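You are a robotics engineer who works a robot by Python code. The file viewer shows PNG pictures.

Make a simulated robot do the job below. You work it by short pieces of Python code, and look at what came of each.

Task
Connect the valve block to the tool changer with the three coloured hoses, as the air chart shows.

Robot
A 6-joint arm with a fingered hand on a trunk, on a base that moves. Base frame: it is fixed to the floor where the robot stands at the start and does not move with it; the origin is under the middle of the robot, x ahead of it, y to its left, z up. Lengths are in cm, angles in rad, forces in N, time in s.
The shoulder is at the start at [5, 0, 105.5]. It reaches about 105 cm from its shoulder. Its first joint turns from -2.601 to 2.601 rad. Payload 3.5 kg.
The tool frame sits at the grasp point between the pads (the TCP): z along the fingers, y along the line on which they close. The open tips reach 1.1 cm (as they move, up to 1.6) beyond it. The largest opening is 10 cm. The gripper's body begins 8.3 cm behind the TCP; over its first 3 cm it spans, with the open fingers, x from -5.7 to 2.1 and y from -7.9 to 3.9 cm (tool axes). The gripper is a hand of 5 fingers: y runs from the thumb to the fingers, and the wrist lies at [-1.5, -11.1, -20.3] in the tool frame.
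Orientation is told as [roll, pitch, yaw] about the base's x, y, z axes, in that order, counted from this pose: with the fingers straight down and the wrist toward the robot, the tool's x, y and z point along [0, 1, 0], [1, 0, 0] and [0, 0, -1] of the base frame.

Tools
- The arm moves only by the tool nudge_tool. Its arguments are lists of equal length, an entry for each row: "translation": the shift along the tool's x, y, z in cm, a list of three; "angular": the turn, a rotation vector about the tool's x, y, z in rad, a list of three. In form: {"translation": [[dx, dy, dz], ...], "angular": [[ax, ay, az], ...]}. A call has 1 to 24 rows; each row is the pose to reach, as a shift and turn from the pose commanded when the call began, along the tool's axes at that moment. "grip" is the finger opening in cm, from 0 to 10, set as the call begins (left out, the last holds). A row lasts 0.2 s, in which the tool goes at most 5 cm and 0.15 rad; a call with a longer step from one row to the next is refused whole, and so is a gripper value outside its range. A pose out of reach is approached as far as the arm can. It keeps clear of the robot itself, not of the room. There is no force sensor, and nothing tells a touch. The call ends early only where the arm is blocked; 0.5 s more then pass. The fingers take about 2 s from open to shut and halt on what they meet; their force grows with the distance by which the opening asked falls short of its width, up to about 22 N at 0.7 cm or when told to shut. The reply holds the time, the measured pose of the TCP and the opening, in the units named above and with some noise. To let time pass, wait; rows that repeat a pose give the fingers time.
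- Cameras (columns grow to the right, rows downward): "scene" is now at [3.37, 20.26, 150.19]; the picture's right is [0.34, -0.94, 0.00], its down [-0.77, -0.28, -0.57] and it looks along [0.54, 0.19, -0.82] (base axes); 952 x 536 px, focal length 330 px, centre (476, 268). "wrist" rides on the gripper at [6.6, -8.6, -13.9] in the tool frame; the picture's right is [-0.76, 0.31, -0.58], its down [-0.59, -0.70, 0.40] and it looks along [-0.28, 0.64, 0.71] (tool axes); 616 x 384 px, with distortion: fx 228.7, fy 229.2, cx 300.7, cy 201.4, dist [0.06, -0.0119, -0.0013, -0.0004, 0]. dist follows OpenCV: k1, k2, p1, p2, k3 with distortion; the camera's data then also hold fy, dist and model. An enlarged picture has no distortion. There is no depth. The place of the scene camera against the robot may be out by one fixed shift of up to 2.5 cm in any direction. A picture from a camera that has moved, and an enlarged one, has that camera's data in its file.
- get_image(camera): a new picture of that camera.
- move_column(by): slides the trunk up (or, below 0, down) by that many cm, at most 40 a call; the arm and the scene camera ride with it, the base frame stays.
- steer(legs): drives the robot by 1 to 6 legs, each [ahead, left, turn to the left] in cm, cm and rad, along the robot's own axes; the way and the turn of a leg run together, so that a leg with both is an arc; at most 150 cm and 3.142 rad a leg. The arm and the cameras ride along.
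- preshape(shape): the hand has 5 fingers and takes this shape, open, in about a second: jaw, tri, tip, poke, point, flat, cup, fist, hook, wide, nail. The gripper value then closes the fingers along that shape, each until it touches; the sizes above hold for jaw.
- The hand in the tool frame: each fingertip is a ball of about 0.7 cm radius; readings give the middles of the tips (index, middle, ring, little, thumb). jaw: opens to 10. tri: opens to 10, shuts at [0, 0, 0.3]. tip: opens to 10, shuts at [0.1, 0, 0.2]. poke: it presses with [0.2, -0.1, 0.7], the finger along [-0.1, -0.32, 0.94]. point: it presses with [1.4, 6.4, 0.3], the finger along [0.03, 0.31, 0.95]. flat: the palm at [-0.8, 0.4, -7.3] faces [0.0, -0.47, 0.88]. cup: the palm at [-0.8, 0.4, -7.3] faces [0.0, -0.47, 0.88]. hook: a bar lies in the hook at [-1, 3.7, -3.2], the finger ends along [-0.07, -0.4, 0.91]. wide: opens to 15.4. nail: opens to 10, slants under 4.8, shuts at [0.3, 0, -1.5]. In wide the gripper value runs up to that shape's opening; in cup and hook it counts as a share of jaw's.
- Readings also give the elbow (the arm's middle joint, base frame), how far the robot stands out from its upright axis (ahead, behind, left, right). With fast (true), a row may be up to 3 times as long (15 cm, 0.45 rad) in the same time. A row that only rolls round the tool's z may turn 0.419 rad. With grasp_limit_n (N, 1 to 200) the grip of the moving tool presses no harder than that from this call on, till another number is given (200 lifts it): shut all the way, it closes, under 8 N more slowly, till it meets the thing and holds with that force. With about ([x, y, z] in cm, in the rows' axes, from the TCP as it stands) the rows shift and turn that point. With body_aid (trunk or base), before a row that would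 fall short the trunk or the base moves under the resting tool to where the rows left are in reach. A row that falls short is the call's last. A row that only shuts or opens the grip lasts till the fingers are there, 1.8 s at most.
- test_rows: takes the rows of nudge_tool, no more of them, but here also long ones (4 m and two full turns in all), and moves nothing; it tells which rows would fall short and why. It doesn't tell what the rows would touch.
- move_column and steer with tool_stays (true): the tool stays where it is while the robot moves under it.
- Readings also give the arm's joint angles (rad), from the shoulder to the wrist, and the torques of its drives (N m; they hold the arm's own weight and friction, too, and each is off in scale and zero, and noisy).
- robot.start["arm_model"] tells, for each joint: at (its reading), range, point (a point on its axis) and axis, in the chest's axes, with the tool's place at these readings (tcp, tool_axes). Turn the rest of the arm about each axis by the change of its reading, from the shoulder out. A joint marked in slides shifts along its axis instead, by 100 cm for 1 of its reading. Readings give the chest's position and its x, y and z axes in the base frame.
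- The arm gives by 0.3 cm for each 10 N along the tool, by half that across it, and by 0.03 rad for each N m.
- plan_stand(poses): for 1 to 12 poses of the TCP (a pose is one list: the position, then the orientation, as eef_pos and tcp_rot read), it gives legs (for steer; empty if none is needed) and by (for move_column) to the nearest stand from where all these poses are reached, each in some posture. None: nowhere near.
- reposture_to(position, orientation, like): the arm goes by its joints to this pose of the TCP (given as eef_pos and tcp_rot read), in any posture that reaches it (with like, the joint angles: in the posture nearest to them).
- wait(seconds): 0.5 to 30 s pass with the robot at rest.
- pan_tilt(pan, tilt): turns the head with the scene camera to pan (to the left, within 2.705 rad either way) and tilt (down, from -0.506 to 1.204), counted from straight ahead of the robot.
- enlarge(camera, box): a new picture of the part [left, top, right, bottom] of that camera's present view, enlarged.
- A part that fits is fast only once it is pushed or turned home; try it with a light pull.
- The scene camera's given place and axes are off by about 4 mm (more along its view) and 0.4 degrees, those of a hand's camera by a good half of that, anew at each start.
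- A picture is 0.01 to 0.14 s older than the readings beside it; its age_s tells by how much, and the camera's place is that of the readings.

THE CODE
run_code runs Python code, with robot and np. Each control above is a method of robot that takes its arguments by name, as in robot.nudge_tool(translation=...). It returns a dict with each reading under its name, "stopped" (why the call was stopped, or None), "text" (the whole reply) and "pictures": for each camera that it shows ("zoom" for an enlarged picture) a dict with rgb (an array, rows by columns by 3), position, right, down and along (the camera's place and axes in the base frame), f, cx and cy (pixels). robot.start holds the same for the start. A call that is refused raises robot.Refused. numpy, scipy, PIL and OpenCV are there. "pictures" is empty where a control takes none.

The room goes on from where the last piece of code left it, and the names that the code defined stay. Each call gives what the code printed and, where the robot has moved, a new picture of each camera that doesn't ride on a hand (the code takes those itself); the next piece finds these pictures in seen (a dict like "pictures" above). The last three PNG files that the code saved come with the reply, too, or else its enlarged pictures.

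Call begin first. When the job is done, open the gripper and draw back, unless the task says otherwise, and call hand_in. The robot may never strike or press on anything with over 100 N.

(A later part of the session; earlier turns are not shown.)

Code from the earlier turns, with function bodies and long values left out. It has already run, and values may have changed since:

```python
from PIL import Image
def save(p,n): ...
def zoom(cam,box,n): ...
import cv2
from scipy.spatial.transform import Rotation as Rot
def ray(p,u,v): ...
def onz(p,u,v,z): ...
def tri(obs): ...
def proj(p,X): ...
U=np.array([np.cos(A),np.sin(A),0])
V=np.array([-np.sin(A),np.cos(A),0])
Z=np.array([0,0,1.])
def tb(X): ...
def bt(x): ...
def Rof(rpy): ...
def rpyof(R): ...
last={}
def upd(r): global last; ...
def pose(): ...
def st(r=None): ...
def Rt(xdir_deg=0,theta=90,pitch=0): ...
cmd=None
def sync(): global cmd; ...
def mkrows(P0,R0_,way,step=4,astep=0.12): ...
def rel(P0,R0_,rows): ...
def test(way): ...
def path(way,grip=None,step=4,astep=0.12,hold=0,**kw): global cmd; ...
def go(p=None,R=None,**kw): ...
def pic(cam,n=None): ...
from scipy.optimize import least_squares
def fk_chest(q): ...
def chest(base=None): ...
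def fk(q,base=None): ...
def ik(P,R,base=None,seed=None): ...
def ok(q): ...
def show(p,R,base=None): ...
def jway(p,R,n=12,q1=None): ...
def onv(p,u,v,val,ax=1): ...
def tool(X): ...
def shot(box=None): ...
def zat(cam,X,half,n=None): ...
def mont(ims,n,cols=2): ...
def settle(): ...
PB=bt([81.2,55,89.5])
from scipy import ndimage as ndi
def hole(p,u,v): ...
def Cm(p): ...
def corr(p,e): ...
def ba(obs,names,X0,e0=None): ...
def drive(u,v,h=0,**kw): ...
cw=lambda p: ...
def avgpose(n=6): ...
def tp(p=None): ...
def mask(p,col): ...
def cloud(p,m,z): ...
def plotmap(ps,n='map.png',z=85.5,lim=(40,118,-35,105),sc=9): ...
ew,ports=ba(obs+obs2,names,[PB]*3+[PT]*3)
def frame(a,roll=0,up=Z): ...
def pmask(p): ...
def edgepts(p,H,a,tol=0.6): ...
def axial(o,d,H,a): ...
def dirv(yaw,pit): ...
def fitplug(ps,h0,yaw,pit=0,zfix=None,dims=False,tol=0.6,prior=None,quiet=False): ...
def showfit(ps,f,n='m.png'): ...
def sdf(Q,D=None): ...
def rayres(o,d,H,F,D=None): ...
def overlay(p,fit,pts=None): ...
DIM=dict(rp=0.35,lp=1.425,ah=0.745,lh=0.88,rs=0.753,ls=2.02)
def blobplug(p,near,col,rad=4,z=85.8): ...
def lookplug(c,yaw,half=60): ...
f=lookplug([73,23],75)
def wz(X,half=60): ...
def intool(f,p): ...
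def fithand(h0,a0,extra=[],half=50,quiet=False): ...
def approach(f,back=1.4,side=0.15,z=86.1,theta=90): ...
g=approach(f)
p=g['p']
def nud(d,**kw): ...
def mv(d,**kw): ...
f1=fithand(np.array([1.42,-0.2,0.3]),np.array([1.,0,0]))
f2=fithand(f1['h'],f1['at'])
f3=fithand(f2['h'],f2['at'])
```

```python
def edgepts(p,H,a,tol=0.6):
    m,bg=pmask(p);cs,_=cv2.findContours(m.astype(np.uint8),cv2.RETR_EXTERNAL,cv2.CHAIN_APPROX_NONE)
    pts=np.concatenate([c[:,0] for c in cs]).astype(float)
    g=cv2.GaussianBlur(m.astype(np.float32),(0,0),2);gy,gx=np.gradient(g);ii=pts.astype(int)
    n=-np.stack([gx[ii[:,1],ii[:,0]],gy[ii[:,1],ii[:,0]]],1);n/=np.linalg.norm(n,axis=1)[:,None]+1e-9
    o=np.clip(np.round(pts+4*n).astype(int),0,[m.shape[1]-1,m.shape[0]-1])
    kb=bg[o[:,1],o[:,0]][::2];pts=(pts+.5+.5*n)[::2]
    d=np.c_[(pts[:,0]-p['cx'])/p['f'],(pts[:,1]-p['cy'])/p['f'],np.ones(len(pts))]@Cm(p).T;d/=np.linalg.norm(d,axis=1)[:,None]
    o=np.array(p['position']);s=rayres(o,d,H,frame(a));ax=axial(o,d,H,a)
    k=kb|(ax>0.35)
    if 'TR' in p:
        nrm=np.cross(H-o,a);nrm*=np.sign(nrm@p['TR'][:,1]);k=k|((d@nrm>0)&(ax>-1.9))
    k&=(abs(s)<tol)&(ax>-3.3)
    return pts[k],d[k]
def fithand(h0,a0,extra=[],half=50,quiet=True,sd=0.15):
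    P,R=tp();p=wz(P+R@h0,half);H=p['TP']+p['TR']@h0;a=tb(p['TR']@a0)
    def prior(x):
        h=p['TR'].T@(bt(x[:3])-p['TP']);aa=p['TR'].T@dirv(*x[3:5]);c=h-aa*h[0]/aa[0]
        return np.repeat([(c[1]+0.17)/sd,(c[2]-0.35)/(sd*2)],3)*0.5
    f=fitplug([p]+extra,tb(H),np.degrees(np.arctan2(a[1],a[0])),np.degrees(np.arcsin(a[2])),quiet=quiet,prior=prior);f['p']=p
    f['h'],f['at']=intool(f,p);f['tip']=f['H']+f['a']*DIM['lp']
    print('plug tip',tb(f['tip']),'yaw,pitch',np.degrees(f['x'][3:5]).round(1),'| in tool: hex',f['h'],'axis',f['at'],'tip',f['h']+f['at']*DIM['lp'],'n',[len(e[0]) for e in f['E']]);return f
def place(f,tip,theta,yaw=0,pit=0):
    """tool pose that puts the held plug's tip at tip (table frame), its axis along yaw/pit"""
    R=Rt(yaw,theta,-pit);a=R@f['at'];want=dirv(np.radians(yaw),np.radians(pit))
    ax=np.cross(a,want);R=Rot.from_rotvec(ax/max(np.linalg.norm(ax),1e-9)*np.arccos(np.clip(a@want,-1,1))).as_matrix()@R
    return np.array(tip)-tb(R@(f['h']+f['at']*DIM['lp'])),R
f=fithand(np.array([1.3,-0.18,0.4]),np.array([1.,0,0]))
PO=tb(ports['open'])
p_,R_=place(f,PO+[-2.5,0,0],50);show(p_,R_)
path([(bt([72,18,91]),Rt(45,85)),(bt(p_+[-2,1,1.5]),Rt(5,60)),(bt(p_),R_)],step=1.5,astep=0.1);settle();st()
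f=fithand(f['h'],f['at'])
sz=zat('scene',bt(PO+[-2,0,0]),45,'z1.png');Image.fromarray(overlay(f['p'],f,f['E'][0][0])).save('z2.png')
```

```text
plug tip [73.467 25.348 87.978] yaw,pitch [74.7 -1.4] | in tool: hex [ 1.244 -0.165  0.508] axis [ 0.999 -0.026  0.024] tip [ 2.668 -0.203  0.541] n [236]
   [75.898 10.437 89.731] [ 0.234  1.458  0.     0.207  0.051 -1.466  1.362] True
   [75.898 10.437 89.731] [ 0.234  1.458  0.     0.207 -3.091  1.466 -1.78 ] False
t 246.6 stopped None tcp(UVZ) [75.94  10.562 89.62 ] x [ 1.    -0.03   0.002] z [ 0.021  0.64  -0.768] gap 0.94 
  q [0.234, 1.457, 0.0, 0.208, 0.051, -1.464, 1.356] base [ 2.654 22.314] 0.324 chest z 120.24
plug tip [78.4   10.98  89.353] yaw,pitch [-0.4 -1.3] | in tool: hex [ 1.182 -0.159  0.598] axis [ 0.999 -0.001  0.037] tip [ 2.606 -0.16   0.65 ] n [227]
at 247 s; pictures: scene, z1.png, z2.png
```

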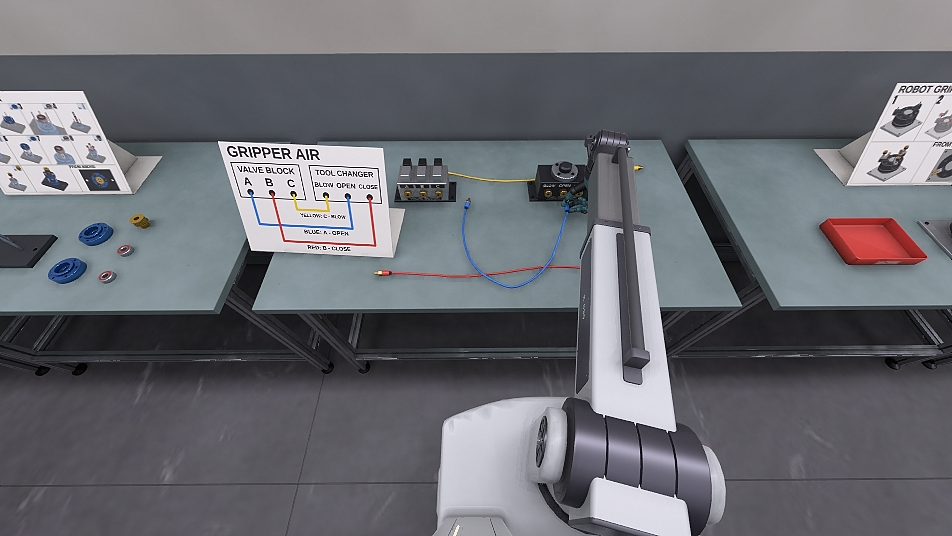

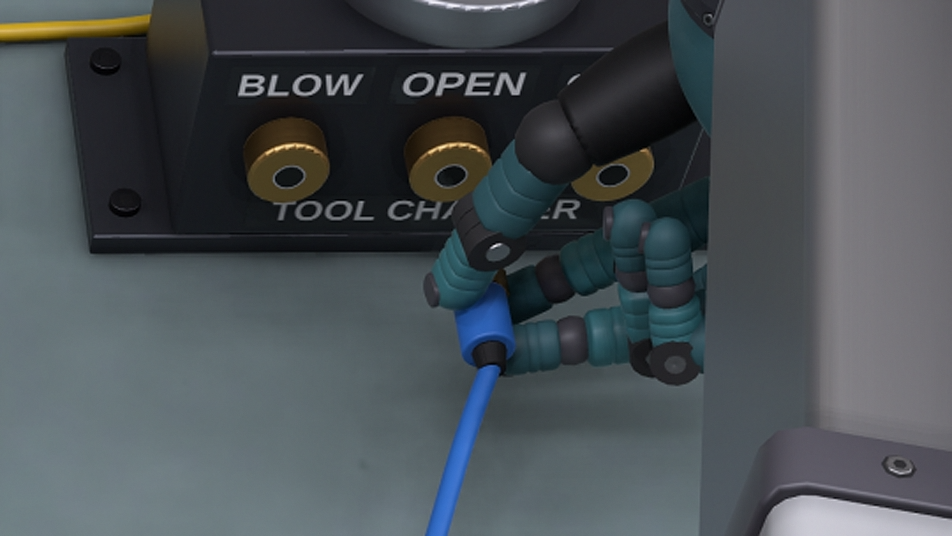

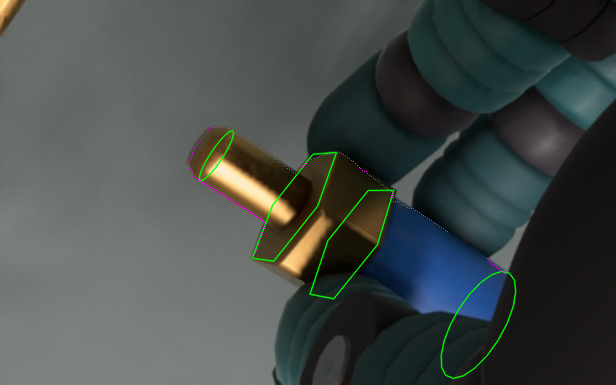

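```python
def holeb(p,u,v):
    im=cv2.GaussianBlur(p['rgb'].astype(np.float32),(0,0),0.7);m=(im[...,0]-im[...,2])<0.28*np.maximum(im[...,0],45)
    lab,n=ndi.label(m);best=None
    for l,sl in enumerate(ndi.find_objects(lab),1):
        mm=ndi.binary_fill_holes(lab[sl]==l);a=mm.sum()
        if not 150<a<3000: continue
        yy,xx=np.nonzero(mm);c=np.array([xx.mean()+sl[1].start+.5,yy.mean()+sl[0].start+.5]);ev=np.linalg.eigvalsh(np.cov(xx,yy))
        if abs(a/(4*np.pi*np.sqrt(ev[0]*ev[1]))-1)>0.03 or ev[1]>4*ev[0]: continue
        d=np.linalg.norm(c-[u,v])
        if d<45 and (best is None or d<best[0]): best=(d,c)
    return None if best is None else best[1]
SSH=bt([-0.55,-0.55,-0.7])
def sc(p,ns):
    q=dict(p);q['position']=np.array(p['position'])+SSH;ds=[]
    for n in ns:
        uv=proj(q,ports[n]);h=holeb(q,*uv)
        if h is None: continue
        o,d=ray(q,*h);v=ports[n]-o;ds.append(v-d*(v@d))
    print('scene align',[tb(d).round(2) for d in ds])
    if ds: q['position']=q['position']+np.mean(ds,0)
    q.pop('TR',None);return q
s_=sc(sz,['blow','open','close'])
f=fithand(f['h'],f['at'],[s_])
mont([overlay(s_,f,f['E'][1][0])[100:484,200:816],overlay(f['p'],f,f['E'][0][0])],'m.png');print(PO)
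```

```text
scene align [array([-0.2 , -0.11, -0.16]), array([-0.23, -0.11, -0.2 ])]
plug tip [78.512 10.886 89.836] yaw,pitch [-0.9 -0.2] | in tool: hex [ 1.298 -0.39   0.198] axis [ 1.    -0.007  0.017] tip [ 2.723 -0.401  0.222] n [230, 26]
[81.082 10.846 89.45 ]
at 247 s; pictures: m.png
```

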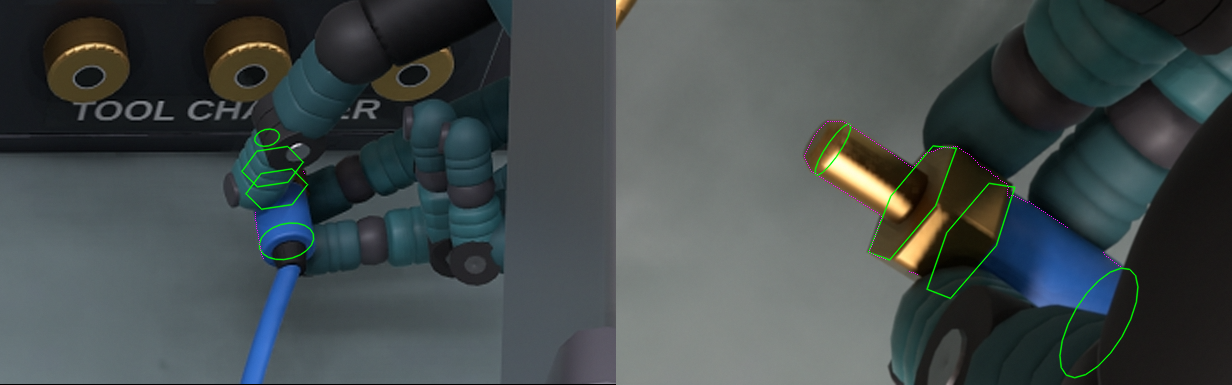

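```python
def edgepts(p,H,a,tol=0.6):
    m,bg=pmask(p);cs,_=cv2.findContours(m.astype(np.uint8),cv2.RETR_EXTERNAL,cv2.CHAIN_APPROX_NONE)
    pts=np.concatenate([c[:,0] for c in cs]).astype(float)
    g=cv2.GaussianBlur(m.astype(np.float32),(0,0),2);gy,gx=np.gradient(g);ii=pts.astype(int)
    n=-np.stack([gx[ii[:,1],ii[:,0]],gy[ii[:,1],ii[:,0]]],1);n/=np.linalg.norm(n,axis=1)[:,None]+1e-9
    o=np.clip(np.round(pts+4*n).astype(int),0,[m.shape[1]-1,m.shape[0]-1])
    k_=2 if 'TR' in p else 1
    kb=bg[o[:,1],o[:,0]][::k_];pts=(pts+.5+.5*n)[::k_]
    d=np.c_[(pts[:,0]-p['cx'])/p['f'],(pts[:,1]-p['cy'])/p['f'],np.ones(len(pts))]@Cm(p).T;d/=np.linalg.norm(d,axis=1)[:,None]
    o=np.array(p['position']);s=rayres(o,d,H,frame(a));ax=axial(o,d,H,a)
    nrm=np.cross(H-o,a);nrm/=np.linalg.norm(nrm);lat=(d@nrm)*np.linalg.norm(H-o)
    if 'TR' in p:
        k=kb|(ax>0.35)|((lat*np.sign(nrm@p['TR'][:,1])>0)&(ax>-1.9));k&=ax>-3.3
    elif p.get('cam')=='scene':
        k=(kb&(ax>-2.3))|((ax<-2.0)&(ax>-4.2)&(abs(lat)>0.5))
    else: k=kb&(ax>-3.3)
    k&=(abs(s)<tol)
    return pts[k],d[k]
f=fithand(f['h'],f['at'],[s_])
def crop(im,uv,w=308,h=192,s=2):
    u=int(np.clip(uv[0]-w/2,0,im.shape[1]-w));v=int(np.clip(uv[1]-h/2,0,im.shape[0]-h));return cv2.resize(im[v:v+h,u:u+w],None,fx=s,fy=s,interpolation=cv2.INTER_CUBIC)
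def show2(s_,f,n='m.png'): mont([crop(overlay(s_,f,f['E'][1][0]),proj(s_,f['H'])),overlay(f['p'],f,f['E'][0][0])],n)
show2(s_,f)
```

```text
plug tip [78.501 10.901 89.789] yaw,pitch [-0.4 -0.7] | in tool: hex [ 1.286 -0.369  0.226] axis [ 1.    -0.009  0.029] tip [ 2.711 -0.382  0.267] n [229, 107]
at 247 s; pictures: m.png
```

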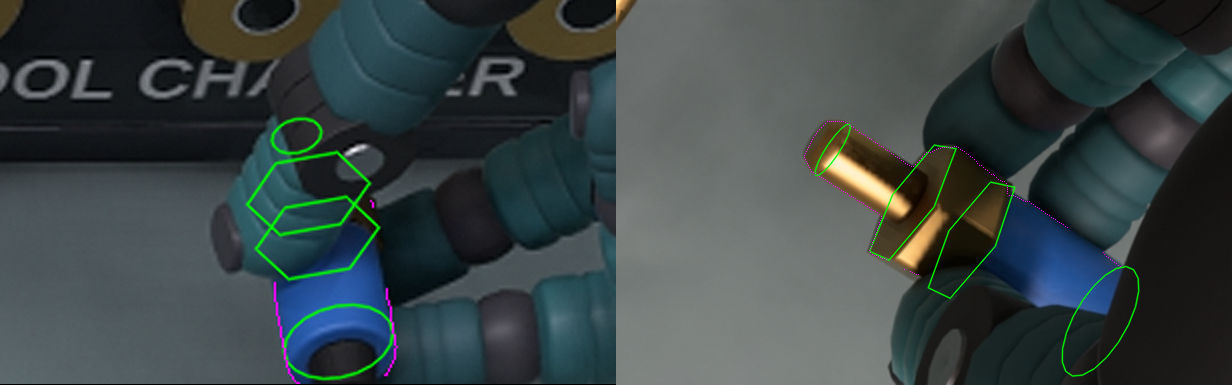

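```python
def fitplug(ps,h0,yaw,pit=0,zfix=None,dims=False,tol=0.6,prior=None,quiet=False):
    best=None;x0=np.r_[h0,np.radians([yaw,pit]),0.]
    for it,tl in enumerate((tol,0.25)):
        E=[edgepts(p,bt(x0[:3]),dirv(*x0[3:5]),tl) for p in ps]
        def f(x):
            H=bt(x[:3]);F=frame(dirv(*x[3:5]),x[5])
            r=[rayres(np.array(p['position']),e[1],H,F)/(0.03 if p.get('cam')!='scene' else 0.05) for p,e in zip(ps,E) if len(e[1])]
            if zfix is not None: r.append(np.repeat([(x[2]-zfix)/0.03,x[4]/0.02],10))
            if prior is not None: r.append(prior(x))
            return np.concatenate(r)
        best=None
        for rl in ((0,0.35,0.7) if it==0 else (x0[5],)):
            o=least_squares(f,np.r_[x0[:5],rl],loss='soft_l1',x_scale=[1,1,1,.3,.3,1],max_nfev=60)
            if best is None or o.cost<best.cost: best=o
        x0=best.x[:6]
    x=best.x
    if not quiet: print('hex front',x[:3],'yaw,pitch,roll',np.degrees(x[3:6]),'n',[len(e[0]) for e in E],'med res',round(np.median(abs(best.fun))*0.03,3))
    return dict(H=bt(x[:3]),a=dirv(*x[3:5]),x=x,E=E)
f=fithand(np.array([1.22,-0.2,0.5]),f['at'],[s_],half=90)
def drawport(p,X,im=None):
    im=np.ascontiguousarray(p['rgb']).copy() if im is None else im
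    for r,dx in ((1.2,0.1),(0.4,0)):
        P=[proj(p,X+U*dx+r*(V*np.cos(t)+Z*np.sin(t)))-.5 for t in np.linspace(0,2*np.pi,25)]
        cv2.polylines(im,[(np.array(P)*16).astype(np.int32)],False,(0,255,255),1,cv2.LINE_AA,4)
    return im
mont([crop(overlay(s_,f,f['E'][1][0]),proj(s_,f['H'])),drawport(f['p'],ports['open'],overlay(f['p'],f))],'m.png')
# direct: wrist ray of tip against scene ray of sleeve's rear
Hr=f['H']-f['a']*2.9;print(proj(s_,Hr),tb(Hr), onv(s_,488.5,349,tb(Hr)[0],0))
```

```text
plug tip [78.452 10.943 89.667] yaw,pitch [ 0.7 -0.8] | in tool: hex [ 1.237 -0.305  0.326] axis [ 0.999 -0.021  0.042] tip [ 2.661 -0.335  0.386] n [132, 107]
[487.983 345.976] [74.128 10.891 89.731] [74.128 10.847 89.607]
at 247 s; pictures: m.png
```

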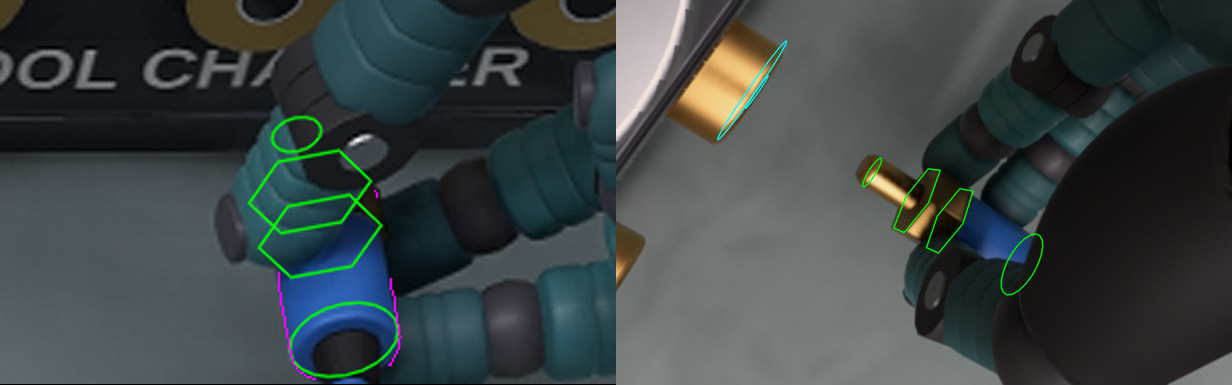

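```python
mv([2.3,-0.03,-0.14],step=0.6);settle()
def look(n,half=70,nm='m.png'):
    w=wz(ports[n]-U*1.0,half);s=zat('scene',ports[n]-U*1.5,40)
    mont([drawport(w,ports[n]),s['rgb'][60:444,168:784]],nm);print('tcp',tb(w['TP']),'cmd',tb(cmd[0]),'tq',last['joint torques'],np.array(last['fingertips'])[[0,1,4]].tolist());return w,s
w,s=look('open')
```

```text
tcp [78.029 10.45  89.545] cmd [78.198 10.407 89.591] tq [-0.48, 17.59, -0.35, -3.12, 0.12, 0.13, -0.15] [[0.76, 0.97, 0.32], [-1.0, 1.09, 0.35], [-0.01, -1.42, 0.26]]
at 248 s; pictures: scene, m.png
```

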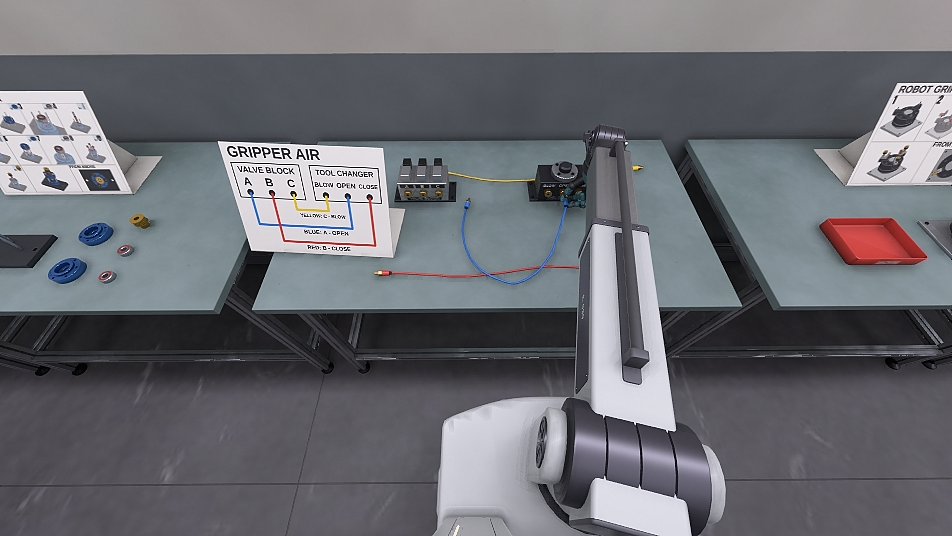

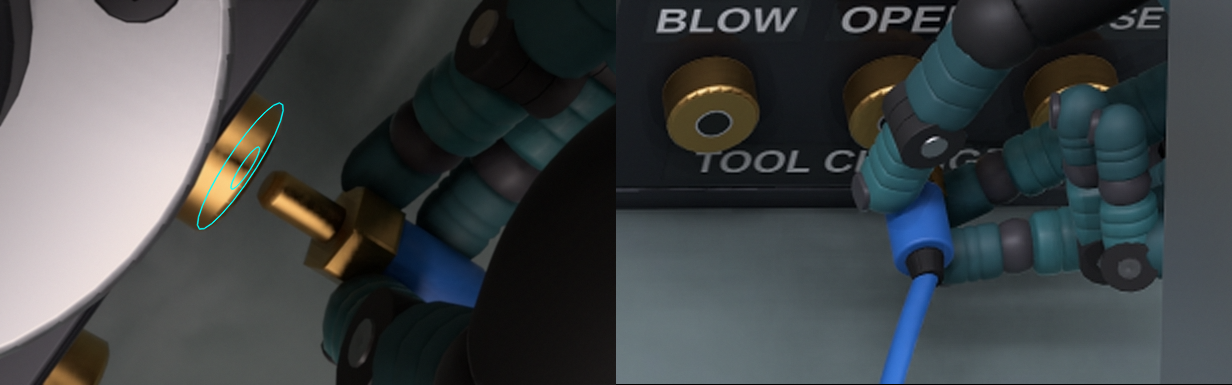

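```python
ims=[]
def push(n,d,steps):
    ims=[]
    for i in range(steps):
        mv([d,0,0]);settle();w=wz(ports[n]-U*1.0,60);ims.append(w)
        print('tcp',tb(w['TP']),'lag',tb(cmd[0]-w['TP']).round(2),'tq',last['joint torques'])
    return ims
ims=push('open',0.3,4);mont(ims,'m.png')
```

```text
tcp [78.421 10.563 89.624] lag [ 0.08 -0.16 -0.03] tq [-0.5, 17.98, -0.56, -2.93, 0.12, 0.09, -0.13]
tcp [78.729 10.465 89.507] lag [ 0.07 -0.06  0.08] tq [-0.28, 18.09, -0.68, -3.27, 0.07, 0.19, -0.11]
tcp [78.953 10.397 89.524] lag [0.14 0.01 0.07] tq [-0.8, 19.21, -0.45, -0.68, 0.24, 1.1, -0.01]
tcp [79.183 10.325 89.643] lag [ 0.22  0.08 -0.05] tq [-1.21, 19.75, -0.77, 2.91, 0.46, 2.16, 0.04]
at 252 s; pictures: scene, m.png
```

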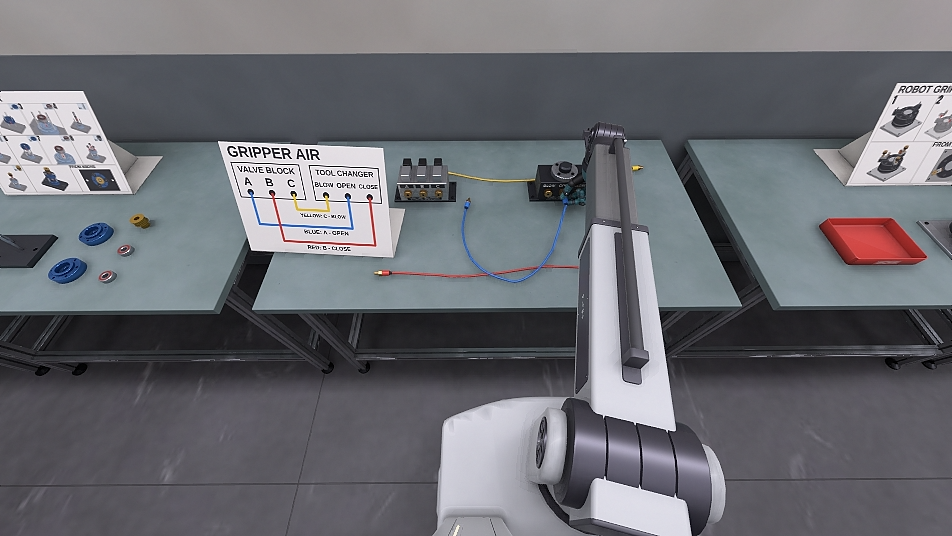

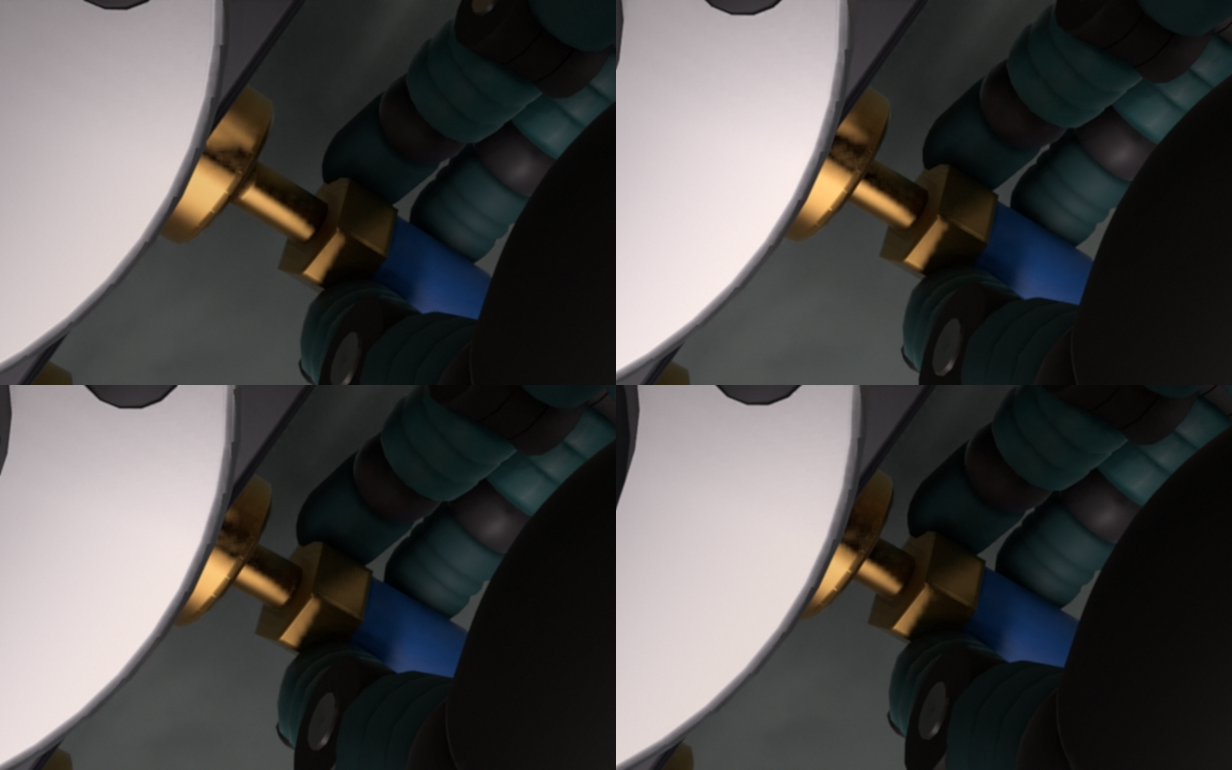

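```python
go(grip=0,grasp_limit_n=22,hold=1)
ims=push('open',0.2,4);mont(ims,'m.png');print(last['fingertips'])
```

```text
tcp [79.303 10.496 89.535] lag [ 0.29 -0.09  0.06] tq [0.18, 18.03, -0.44, 1.15, -0.17, 1.56, 0.01]
tcp [79.455 10.344 89.548] lag [0.34 0.06 0.04] tq [-0.1, 19.34, -0.92, 2.98, 0.04, 2.32, 0.06]
tcp [79.572 10.317 89.755] lag [ 0.43  0.09 -0.16] tq [-0.71, 20.15, -0.7, 5.48, 0.39, 3.31, 0.12]
tcp [79.605 10.446 89.685] lag [ 0.59 -0.04 -0.09] tq [-1.48, 20.9, -0.16, 7.19, 0.8, 3.9, 0.14]
[[0.59, 1.07, 0.29], [-1.12, 0.94, 0.41], [-2.28, -1.95, -5.52], [-3.16, -1.65, -6.31], [-0.22, -1.42, 0.29]]
at 257 s; pictures: scene, m.png
```

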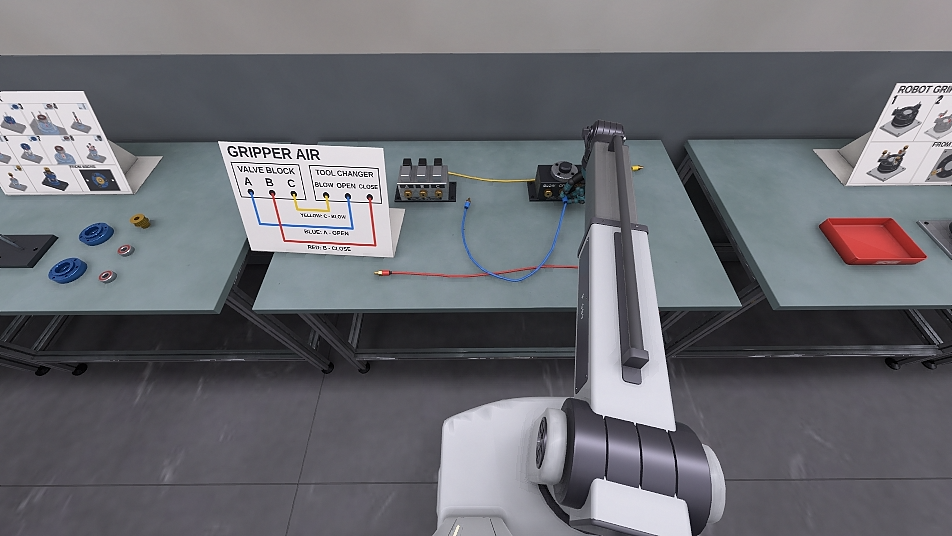

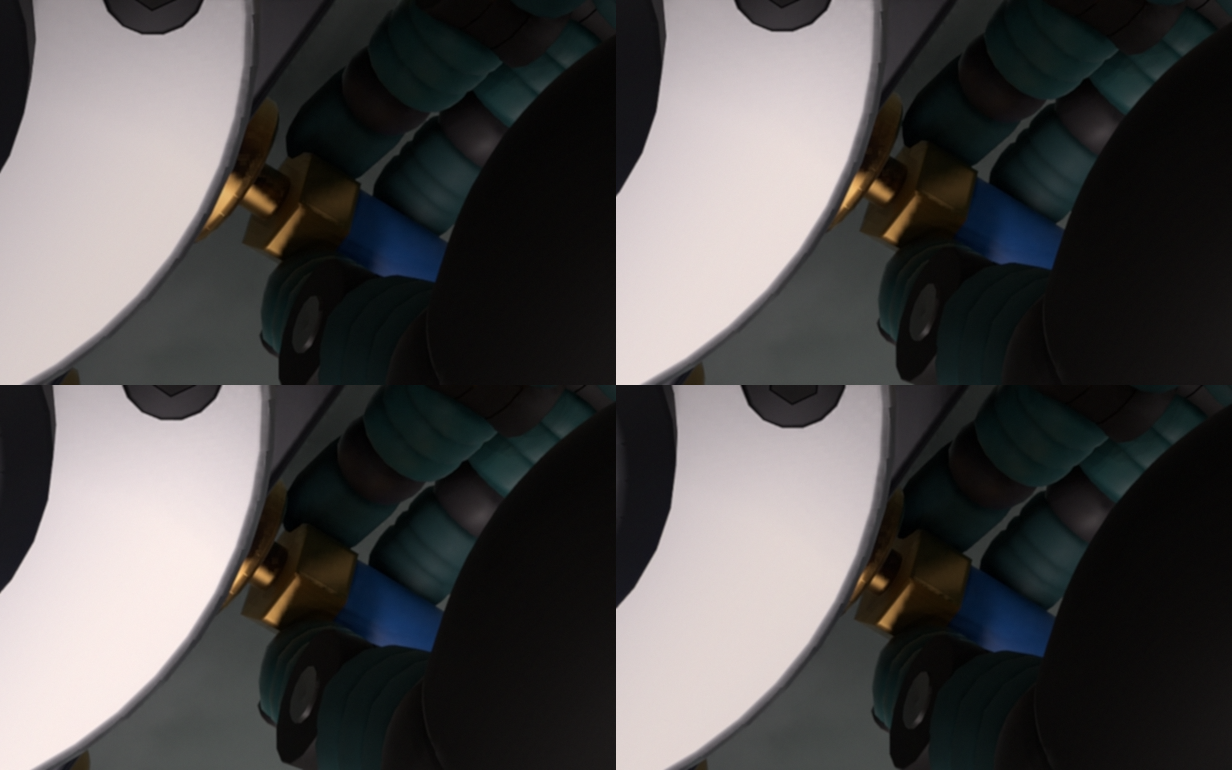

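```python
ims=push('open',0.2,3);mont(ims,'m.png');print(last['fingertips'])
```

```text
tcp [79.856 10.477 89.705] lag [ 0.54 -0.07 -0.11] tq [-1.5, 22.12, -0.26, 9.15, 1.0, 4.76, 0.2]
tcp [79.939 10.408 89.564] lag [ 0.66 -0.    0.03] tq [-1.93, 22.57, -0.47, 11.78, 1.16, 5.91, 0.27]
tcp [80.009 10.44  89.674] lag [ 0.79 -0.03 -0.08] tq [-2.53, 24.62, -0.6, 17.88, 1.5, 7.68, 0.18]
[[0.75, 0.88, 0.28], [-0.67, 0.95, 0.34], [-2.28, -1.95, -5.52], [-3.16, -1.65, -6.31], [-0.39, -1.39, 0.19]]
at 260 s; pictures: scene, m.png
```

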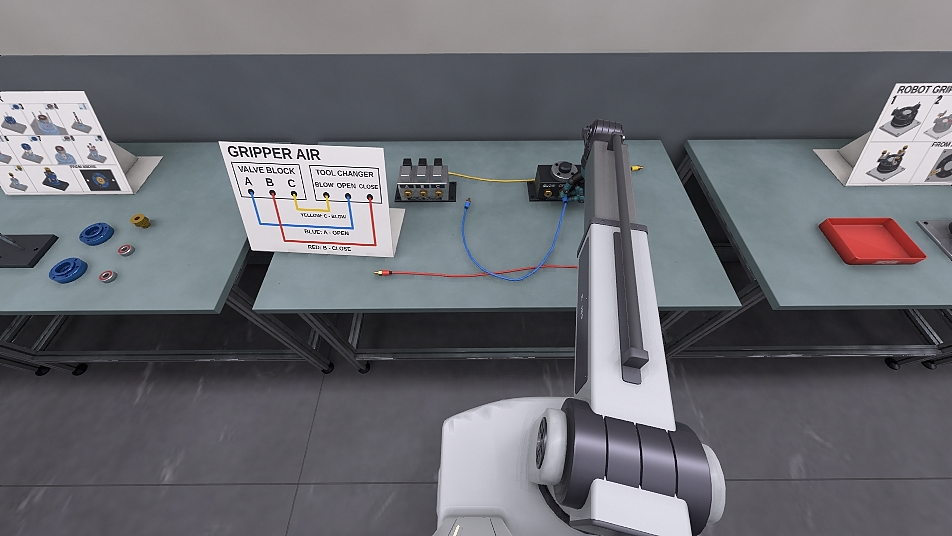

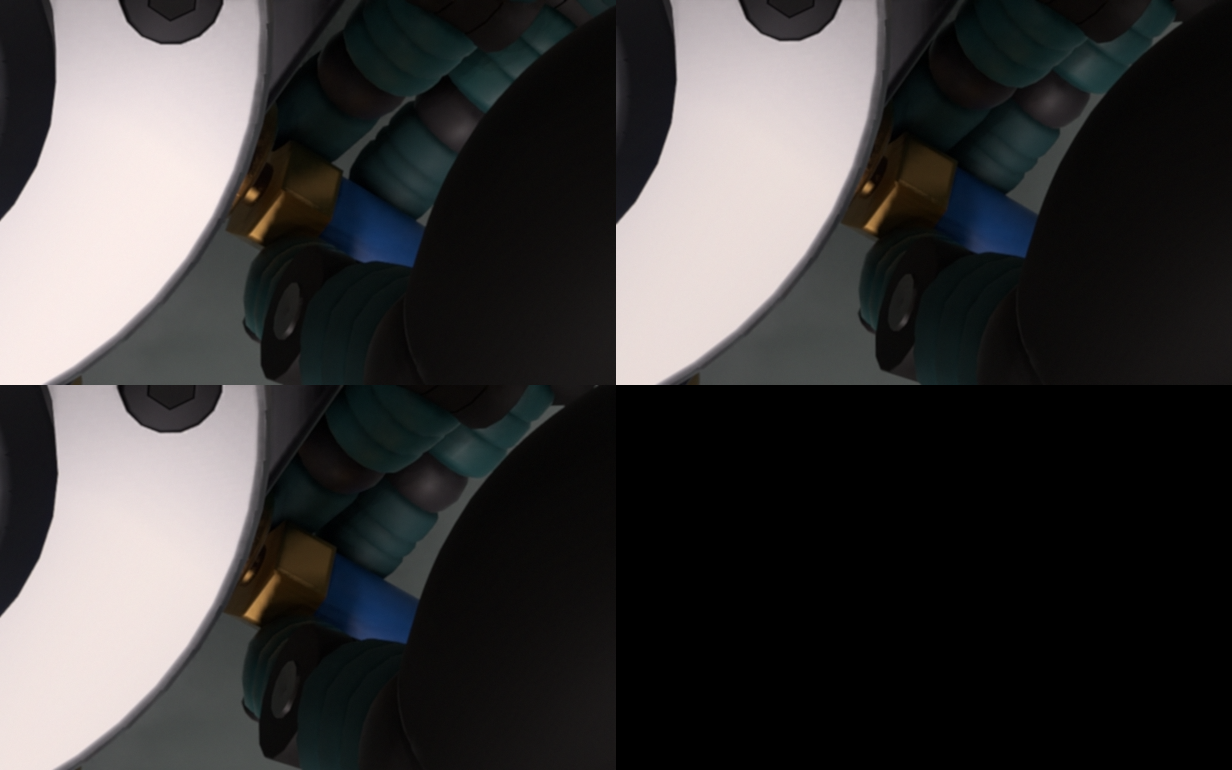

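```python
ims=push('open',-0.3,4);mont(ims,'m.png');print(last['fingertips'])
```

```text
tcp [79.861 10.288 89.516] lag [0.64 0.12 0.07] tq [-1.36, 21.95, -0.67, 10.48, 1.0, 4.97, 0.0]
tcp [79.839 10.257 89.594] lag [ 0.36  0.15 -0.  ] tq [-0.6, 19.8, -0.67, 2.78, 0.35, 2.45, -0.05]
tcp [79.796 10.428 89.679] lag [ 0.1  -0.02 -0.09] tq [-0.6, 17.41, -0.57, -4.35, 0.27, -0.14, -0.2]
tcp [79.695 10.369 89.644] lag [-0.1   0.04 -0.05] tq [-0.66, 15.62, -0.65, -9.8, -0.14, -2.35, -0.39]
[[0.96, 0.9, 0.31], [-0.54, 1.04, 0.36], [-2.28, -1.95, -5.52], [-3.16, -1.65, -6.31], [-0.17, -1.44, 0.27]]
at 265 s; pictures: scene, m.png
```

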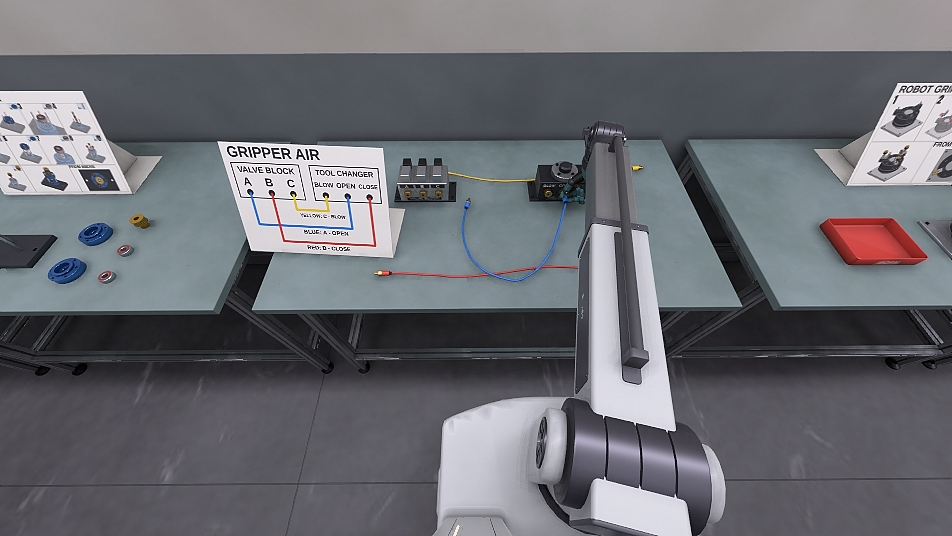

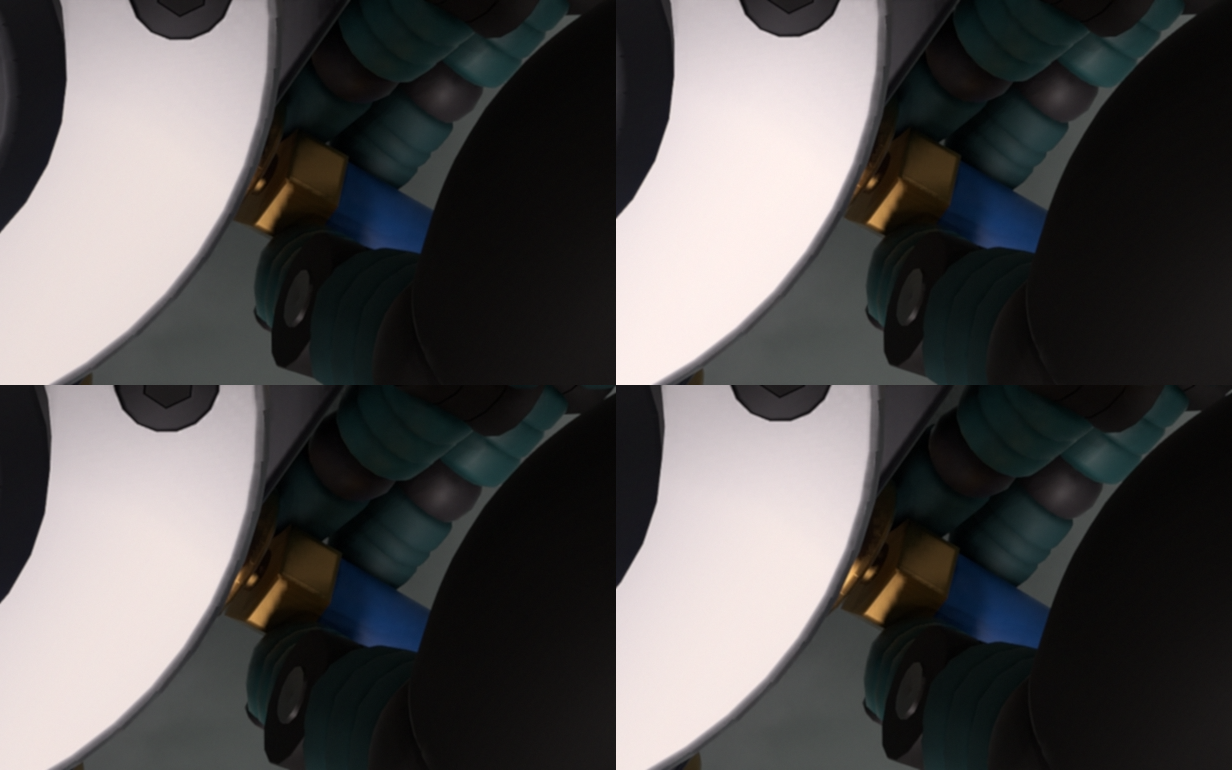

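```python
mv([0.25,0,0]);go(grip=3.2,hold=4)
nud([-0.5,0,-3.5],step=1.2)
go([74.5,6.5,93.5],Rt(0,50),step=1.5);settle()
w=wz(ports['open']-U*1.0,55);s=zat('scene',ports['open']-U*1.5,40)
print(tb(w['position']))
mont([w,s['rgb'][60:444,168:784]],'m.png')
```

```text
[ 81.032   4.054 109.713]
at 271 s; pictures: scene, m.png
```

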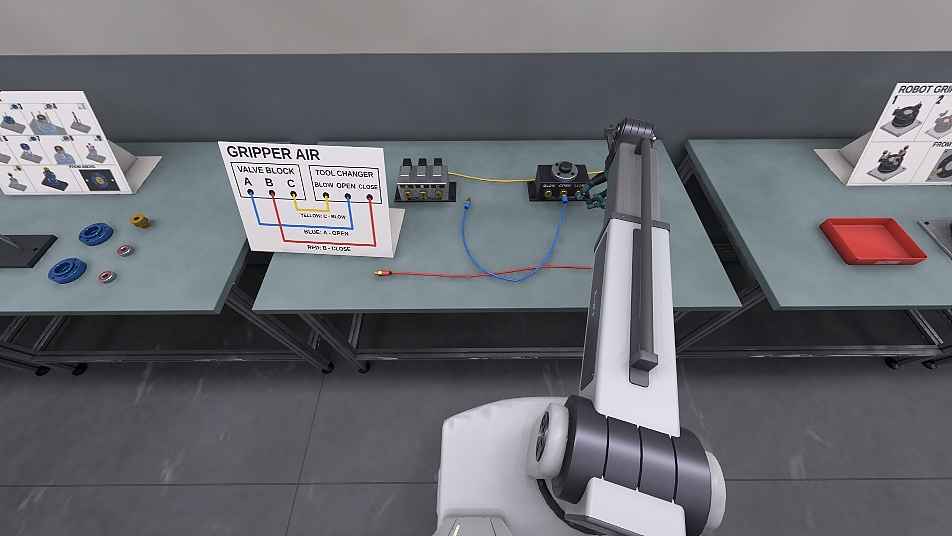

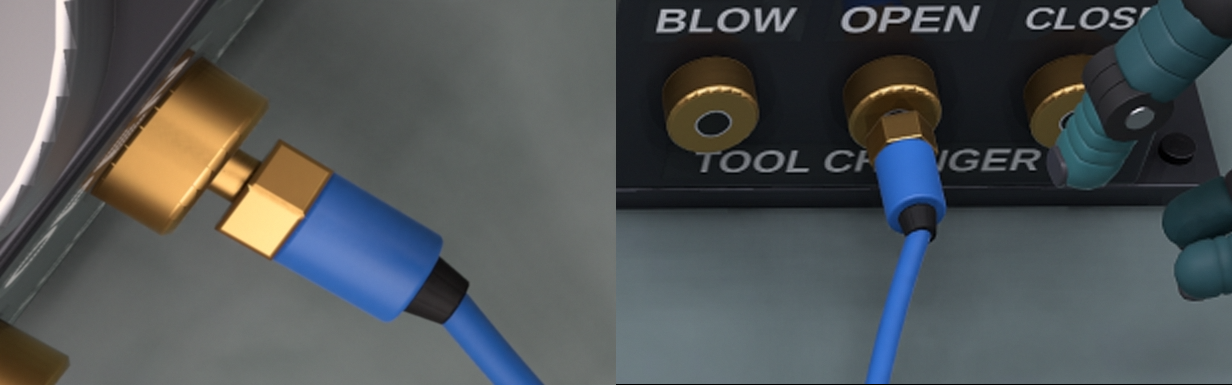

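```python
def onaxis(p,uv,n,r=0):
    o,d=ray(p,*uv);return axial(o,d[None],ports[n],U)[0]
print('now: hex front',onaxis(w,(247,190),'open'),'port face',onaxis(w,(219,170),'open'),'hex rear',onaxis(w,(303,213),'open'))
big=[]
for p in ims[0:4:3]:
    im=np.clip((p['rgb']/255.)**0.55*255,0,255).astype(np.uint8);im=drawport(p,ports['open'],im)
    for gap,col in ((0.0,(255,0,0)),(0.5,(0,255,0))):
        P=[proj(p,ports['open']-U*(gap+0.88)+0.75*(V*np.cos(t)+Z*np.sin(t)))-.5 for t in np.linspace(0,np.pi,25)]
        cv2.polylines(im,[(np.array(P)*16).astype(np.int32)],False,col,1,cv2.LINE_AA,4)
    big.append(crop(im,(300,190)))
mont(big,'m.png')
```

```text
now: hex front -0.41488830432811813 port face 0.06909054465962468 hex rear -1.2569201851157548
at 271 s; pictures: m.png
```

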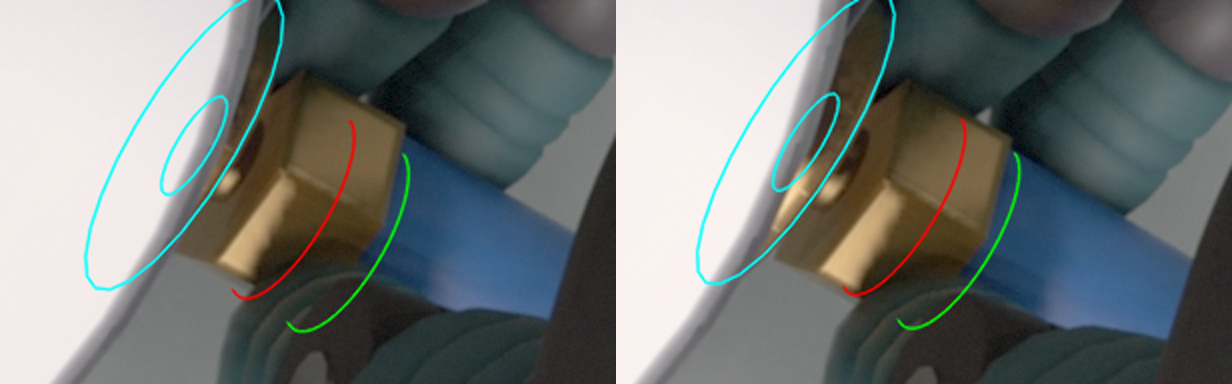

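```python
path([(bt([72,8,101]),Rt(0,60)),(bt([72,36,100]),Rt(10,80)),(bt([74,39,96]),Rt(0,90))],step=3);settle()
f=lookplug([80,41],-15)
pw=cw(pic('wrist'));im=plotmap(pw,None,lim=(62,92,25,60),sc=14)
mont([overlay(f['p'],f),im],'m.png')
```

```text
hex front [81.888 40.803 85.803] yaw,pitch,roll [-14.074   0.007 -14.426] n [294] med res 0.004
at 276 s; pictures: scene, m.png
```

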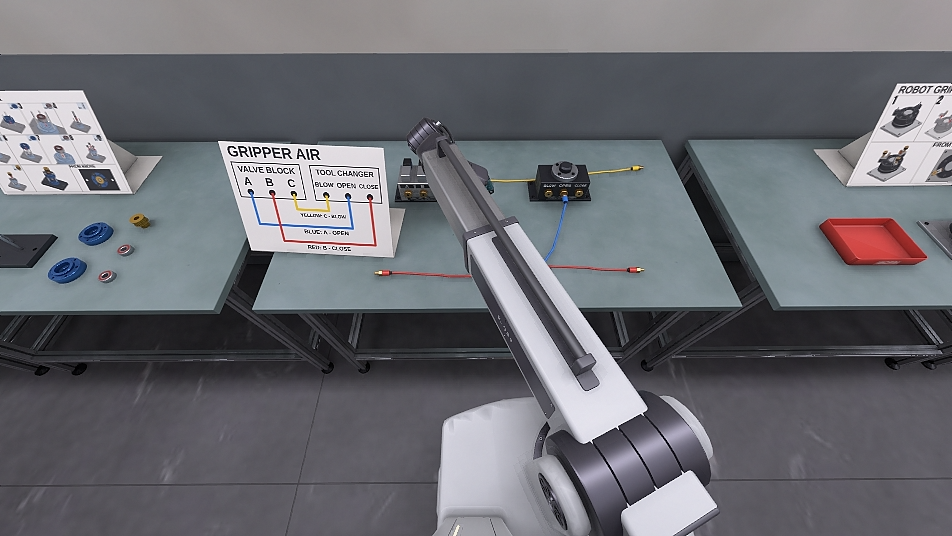

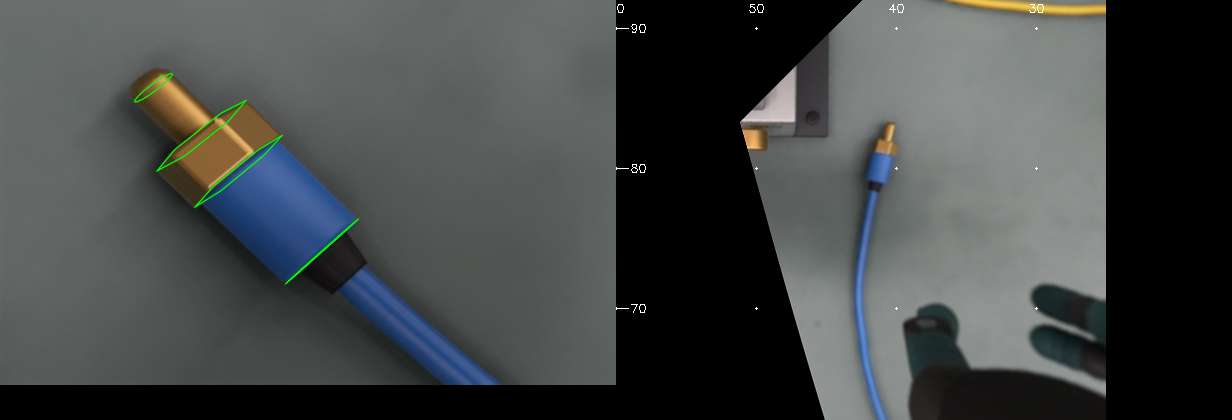

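```python
go([75.5,42.0,90],Rt(0,86),step=2.5);go([75.5,42.0,86.15],step=1)
go([74.5,34.5,86.15],step=0.8);go([74.5,35.5,86.15]);go([74,35.5,94],Rt(0,90),step=2);settle()
pw=cw(pic('wrist'));im=plotmap(pw,'m.png',lim=(62,92,20,60),sc=14)
```

```text
at 284 s; pictures: scene, m.png
```

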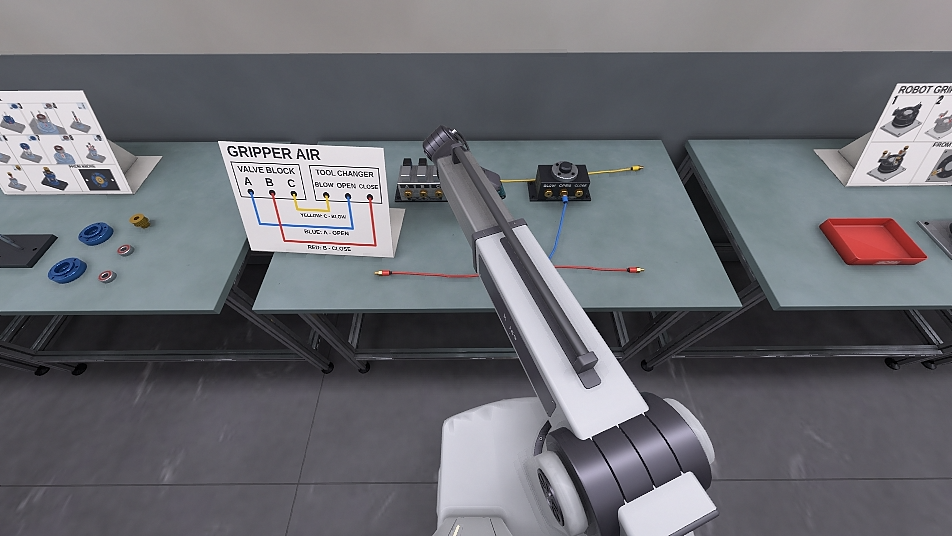

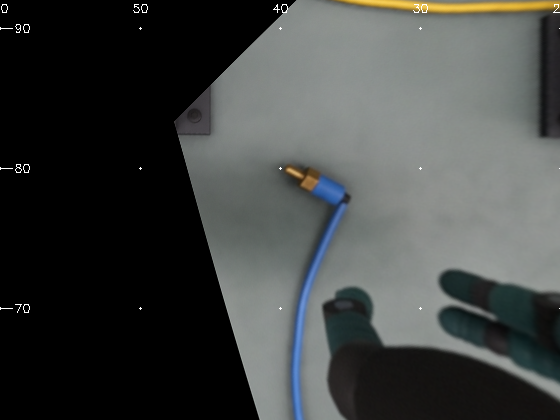

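```python
cal3=[]
for p,R in [([72,42,97],Rt(40,75,0)),([69,50,94],Rt(0,45,0)),([65,53,95],Rt(-15,35,-10)),([70,56,93],Rt(0,40,0))]:
    q=[q for q in ik(bt(p),R) if q[5]<0][0]
    if not ok(q): print('skip',p,q);continue
    go(p,R,step=3);settle();cal3.append(zat('wrist',PB,110))
obs3=[];ims=[]
for p in cal3:
    im=np.ascontiguousarray(p['rgb']).copy()
    for n in 'ABC':
        uv=proj(cw(p),ports[n])
        if not(15<uv[0]<600 and 15<uv[1]<370): continue
        h=hole(p,*uv)
        print(n,uv,h)
        if h and np.hypot(h[0]-uv[0],h[1]-uv[1])<15: obs3.append((p,n,h[:2]));cv2.circle(im,(int(h[0]),int(h[1])),1,(0,255,0),-1)
    ims.append(im)
mont(ims,'m.png')
```

```text
B [181.702 208.599] None
C [387.8   178.609] None
A [199.522 334.708] (np.float64(198.04682779456192), np.float64(332.4546827794562), 331)
B [299.107 202.851] (np.float64(297.82717678100266), np.float64(201.3707124010554), 379)
C [401.05   68.194] (np.float64(399.57936507936506), np.float64(67.70370370370371), 378)
A [259.536 319.024] (np.float64(265.7823529411765), np.float64(319.95), 340)
B [295.516 197.594] (np.float64(301.56473214285717), np.float64(198.44866071428572), 448)
C [335.511  63.347] (np.float64(341.457773512476), np.float64(64.04126679462573), 521)
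A [200.877 338.751] (np.float64(196.96483180428135), np.float64(337.34097859327215), 327)
B [300.71  198.754] (np.float64(297.0898734177215), np.float64(197.75569620253165), 395)
C [408.155  48.434] (np.float64(404.6381733021077), np.float64(47.75526932084309), 427)
at 292 s; pictures: scene, m.png
```

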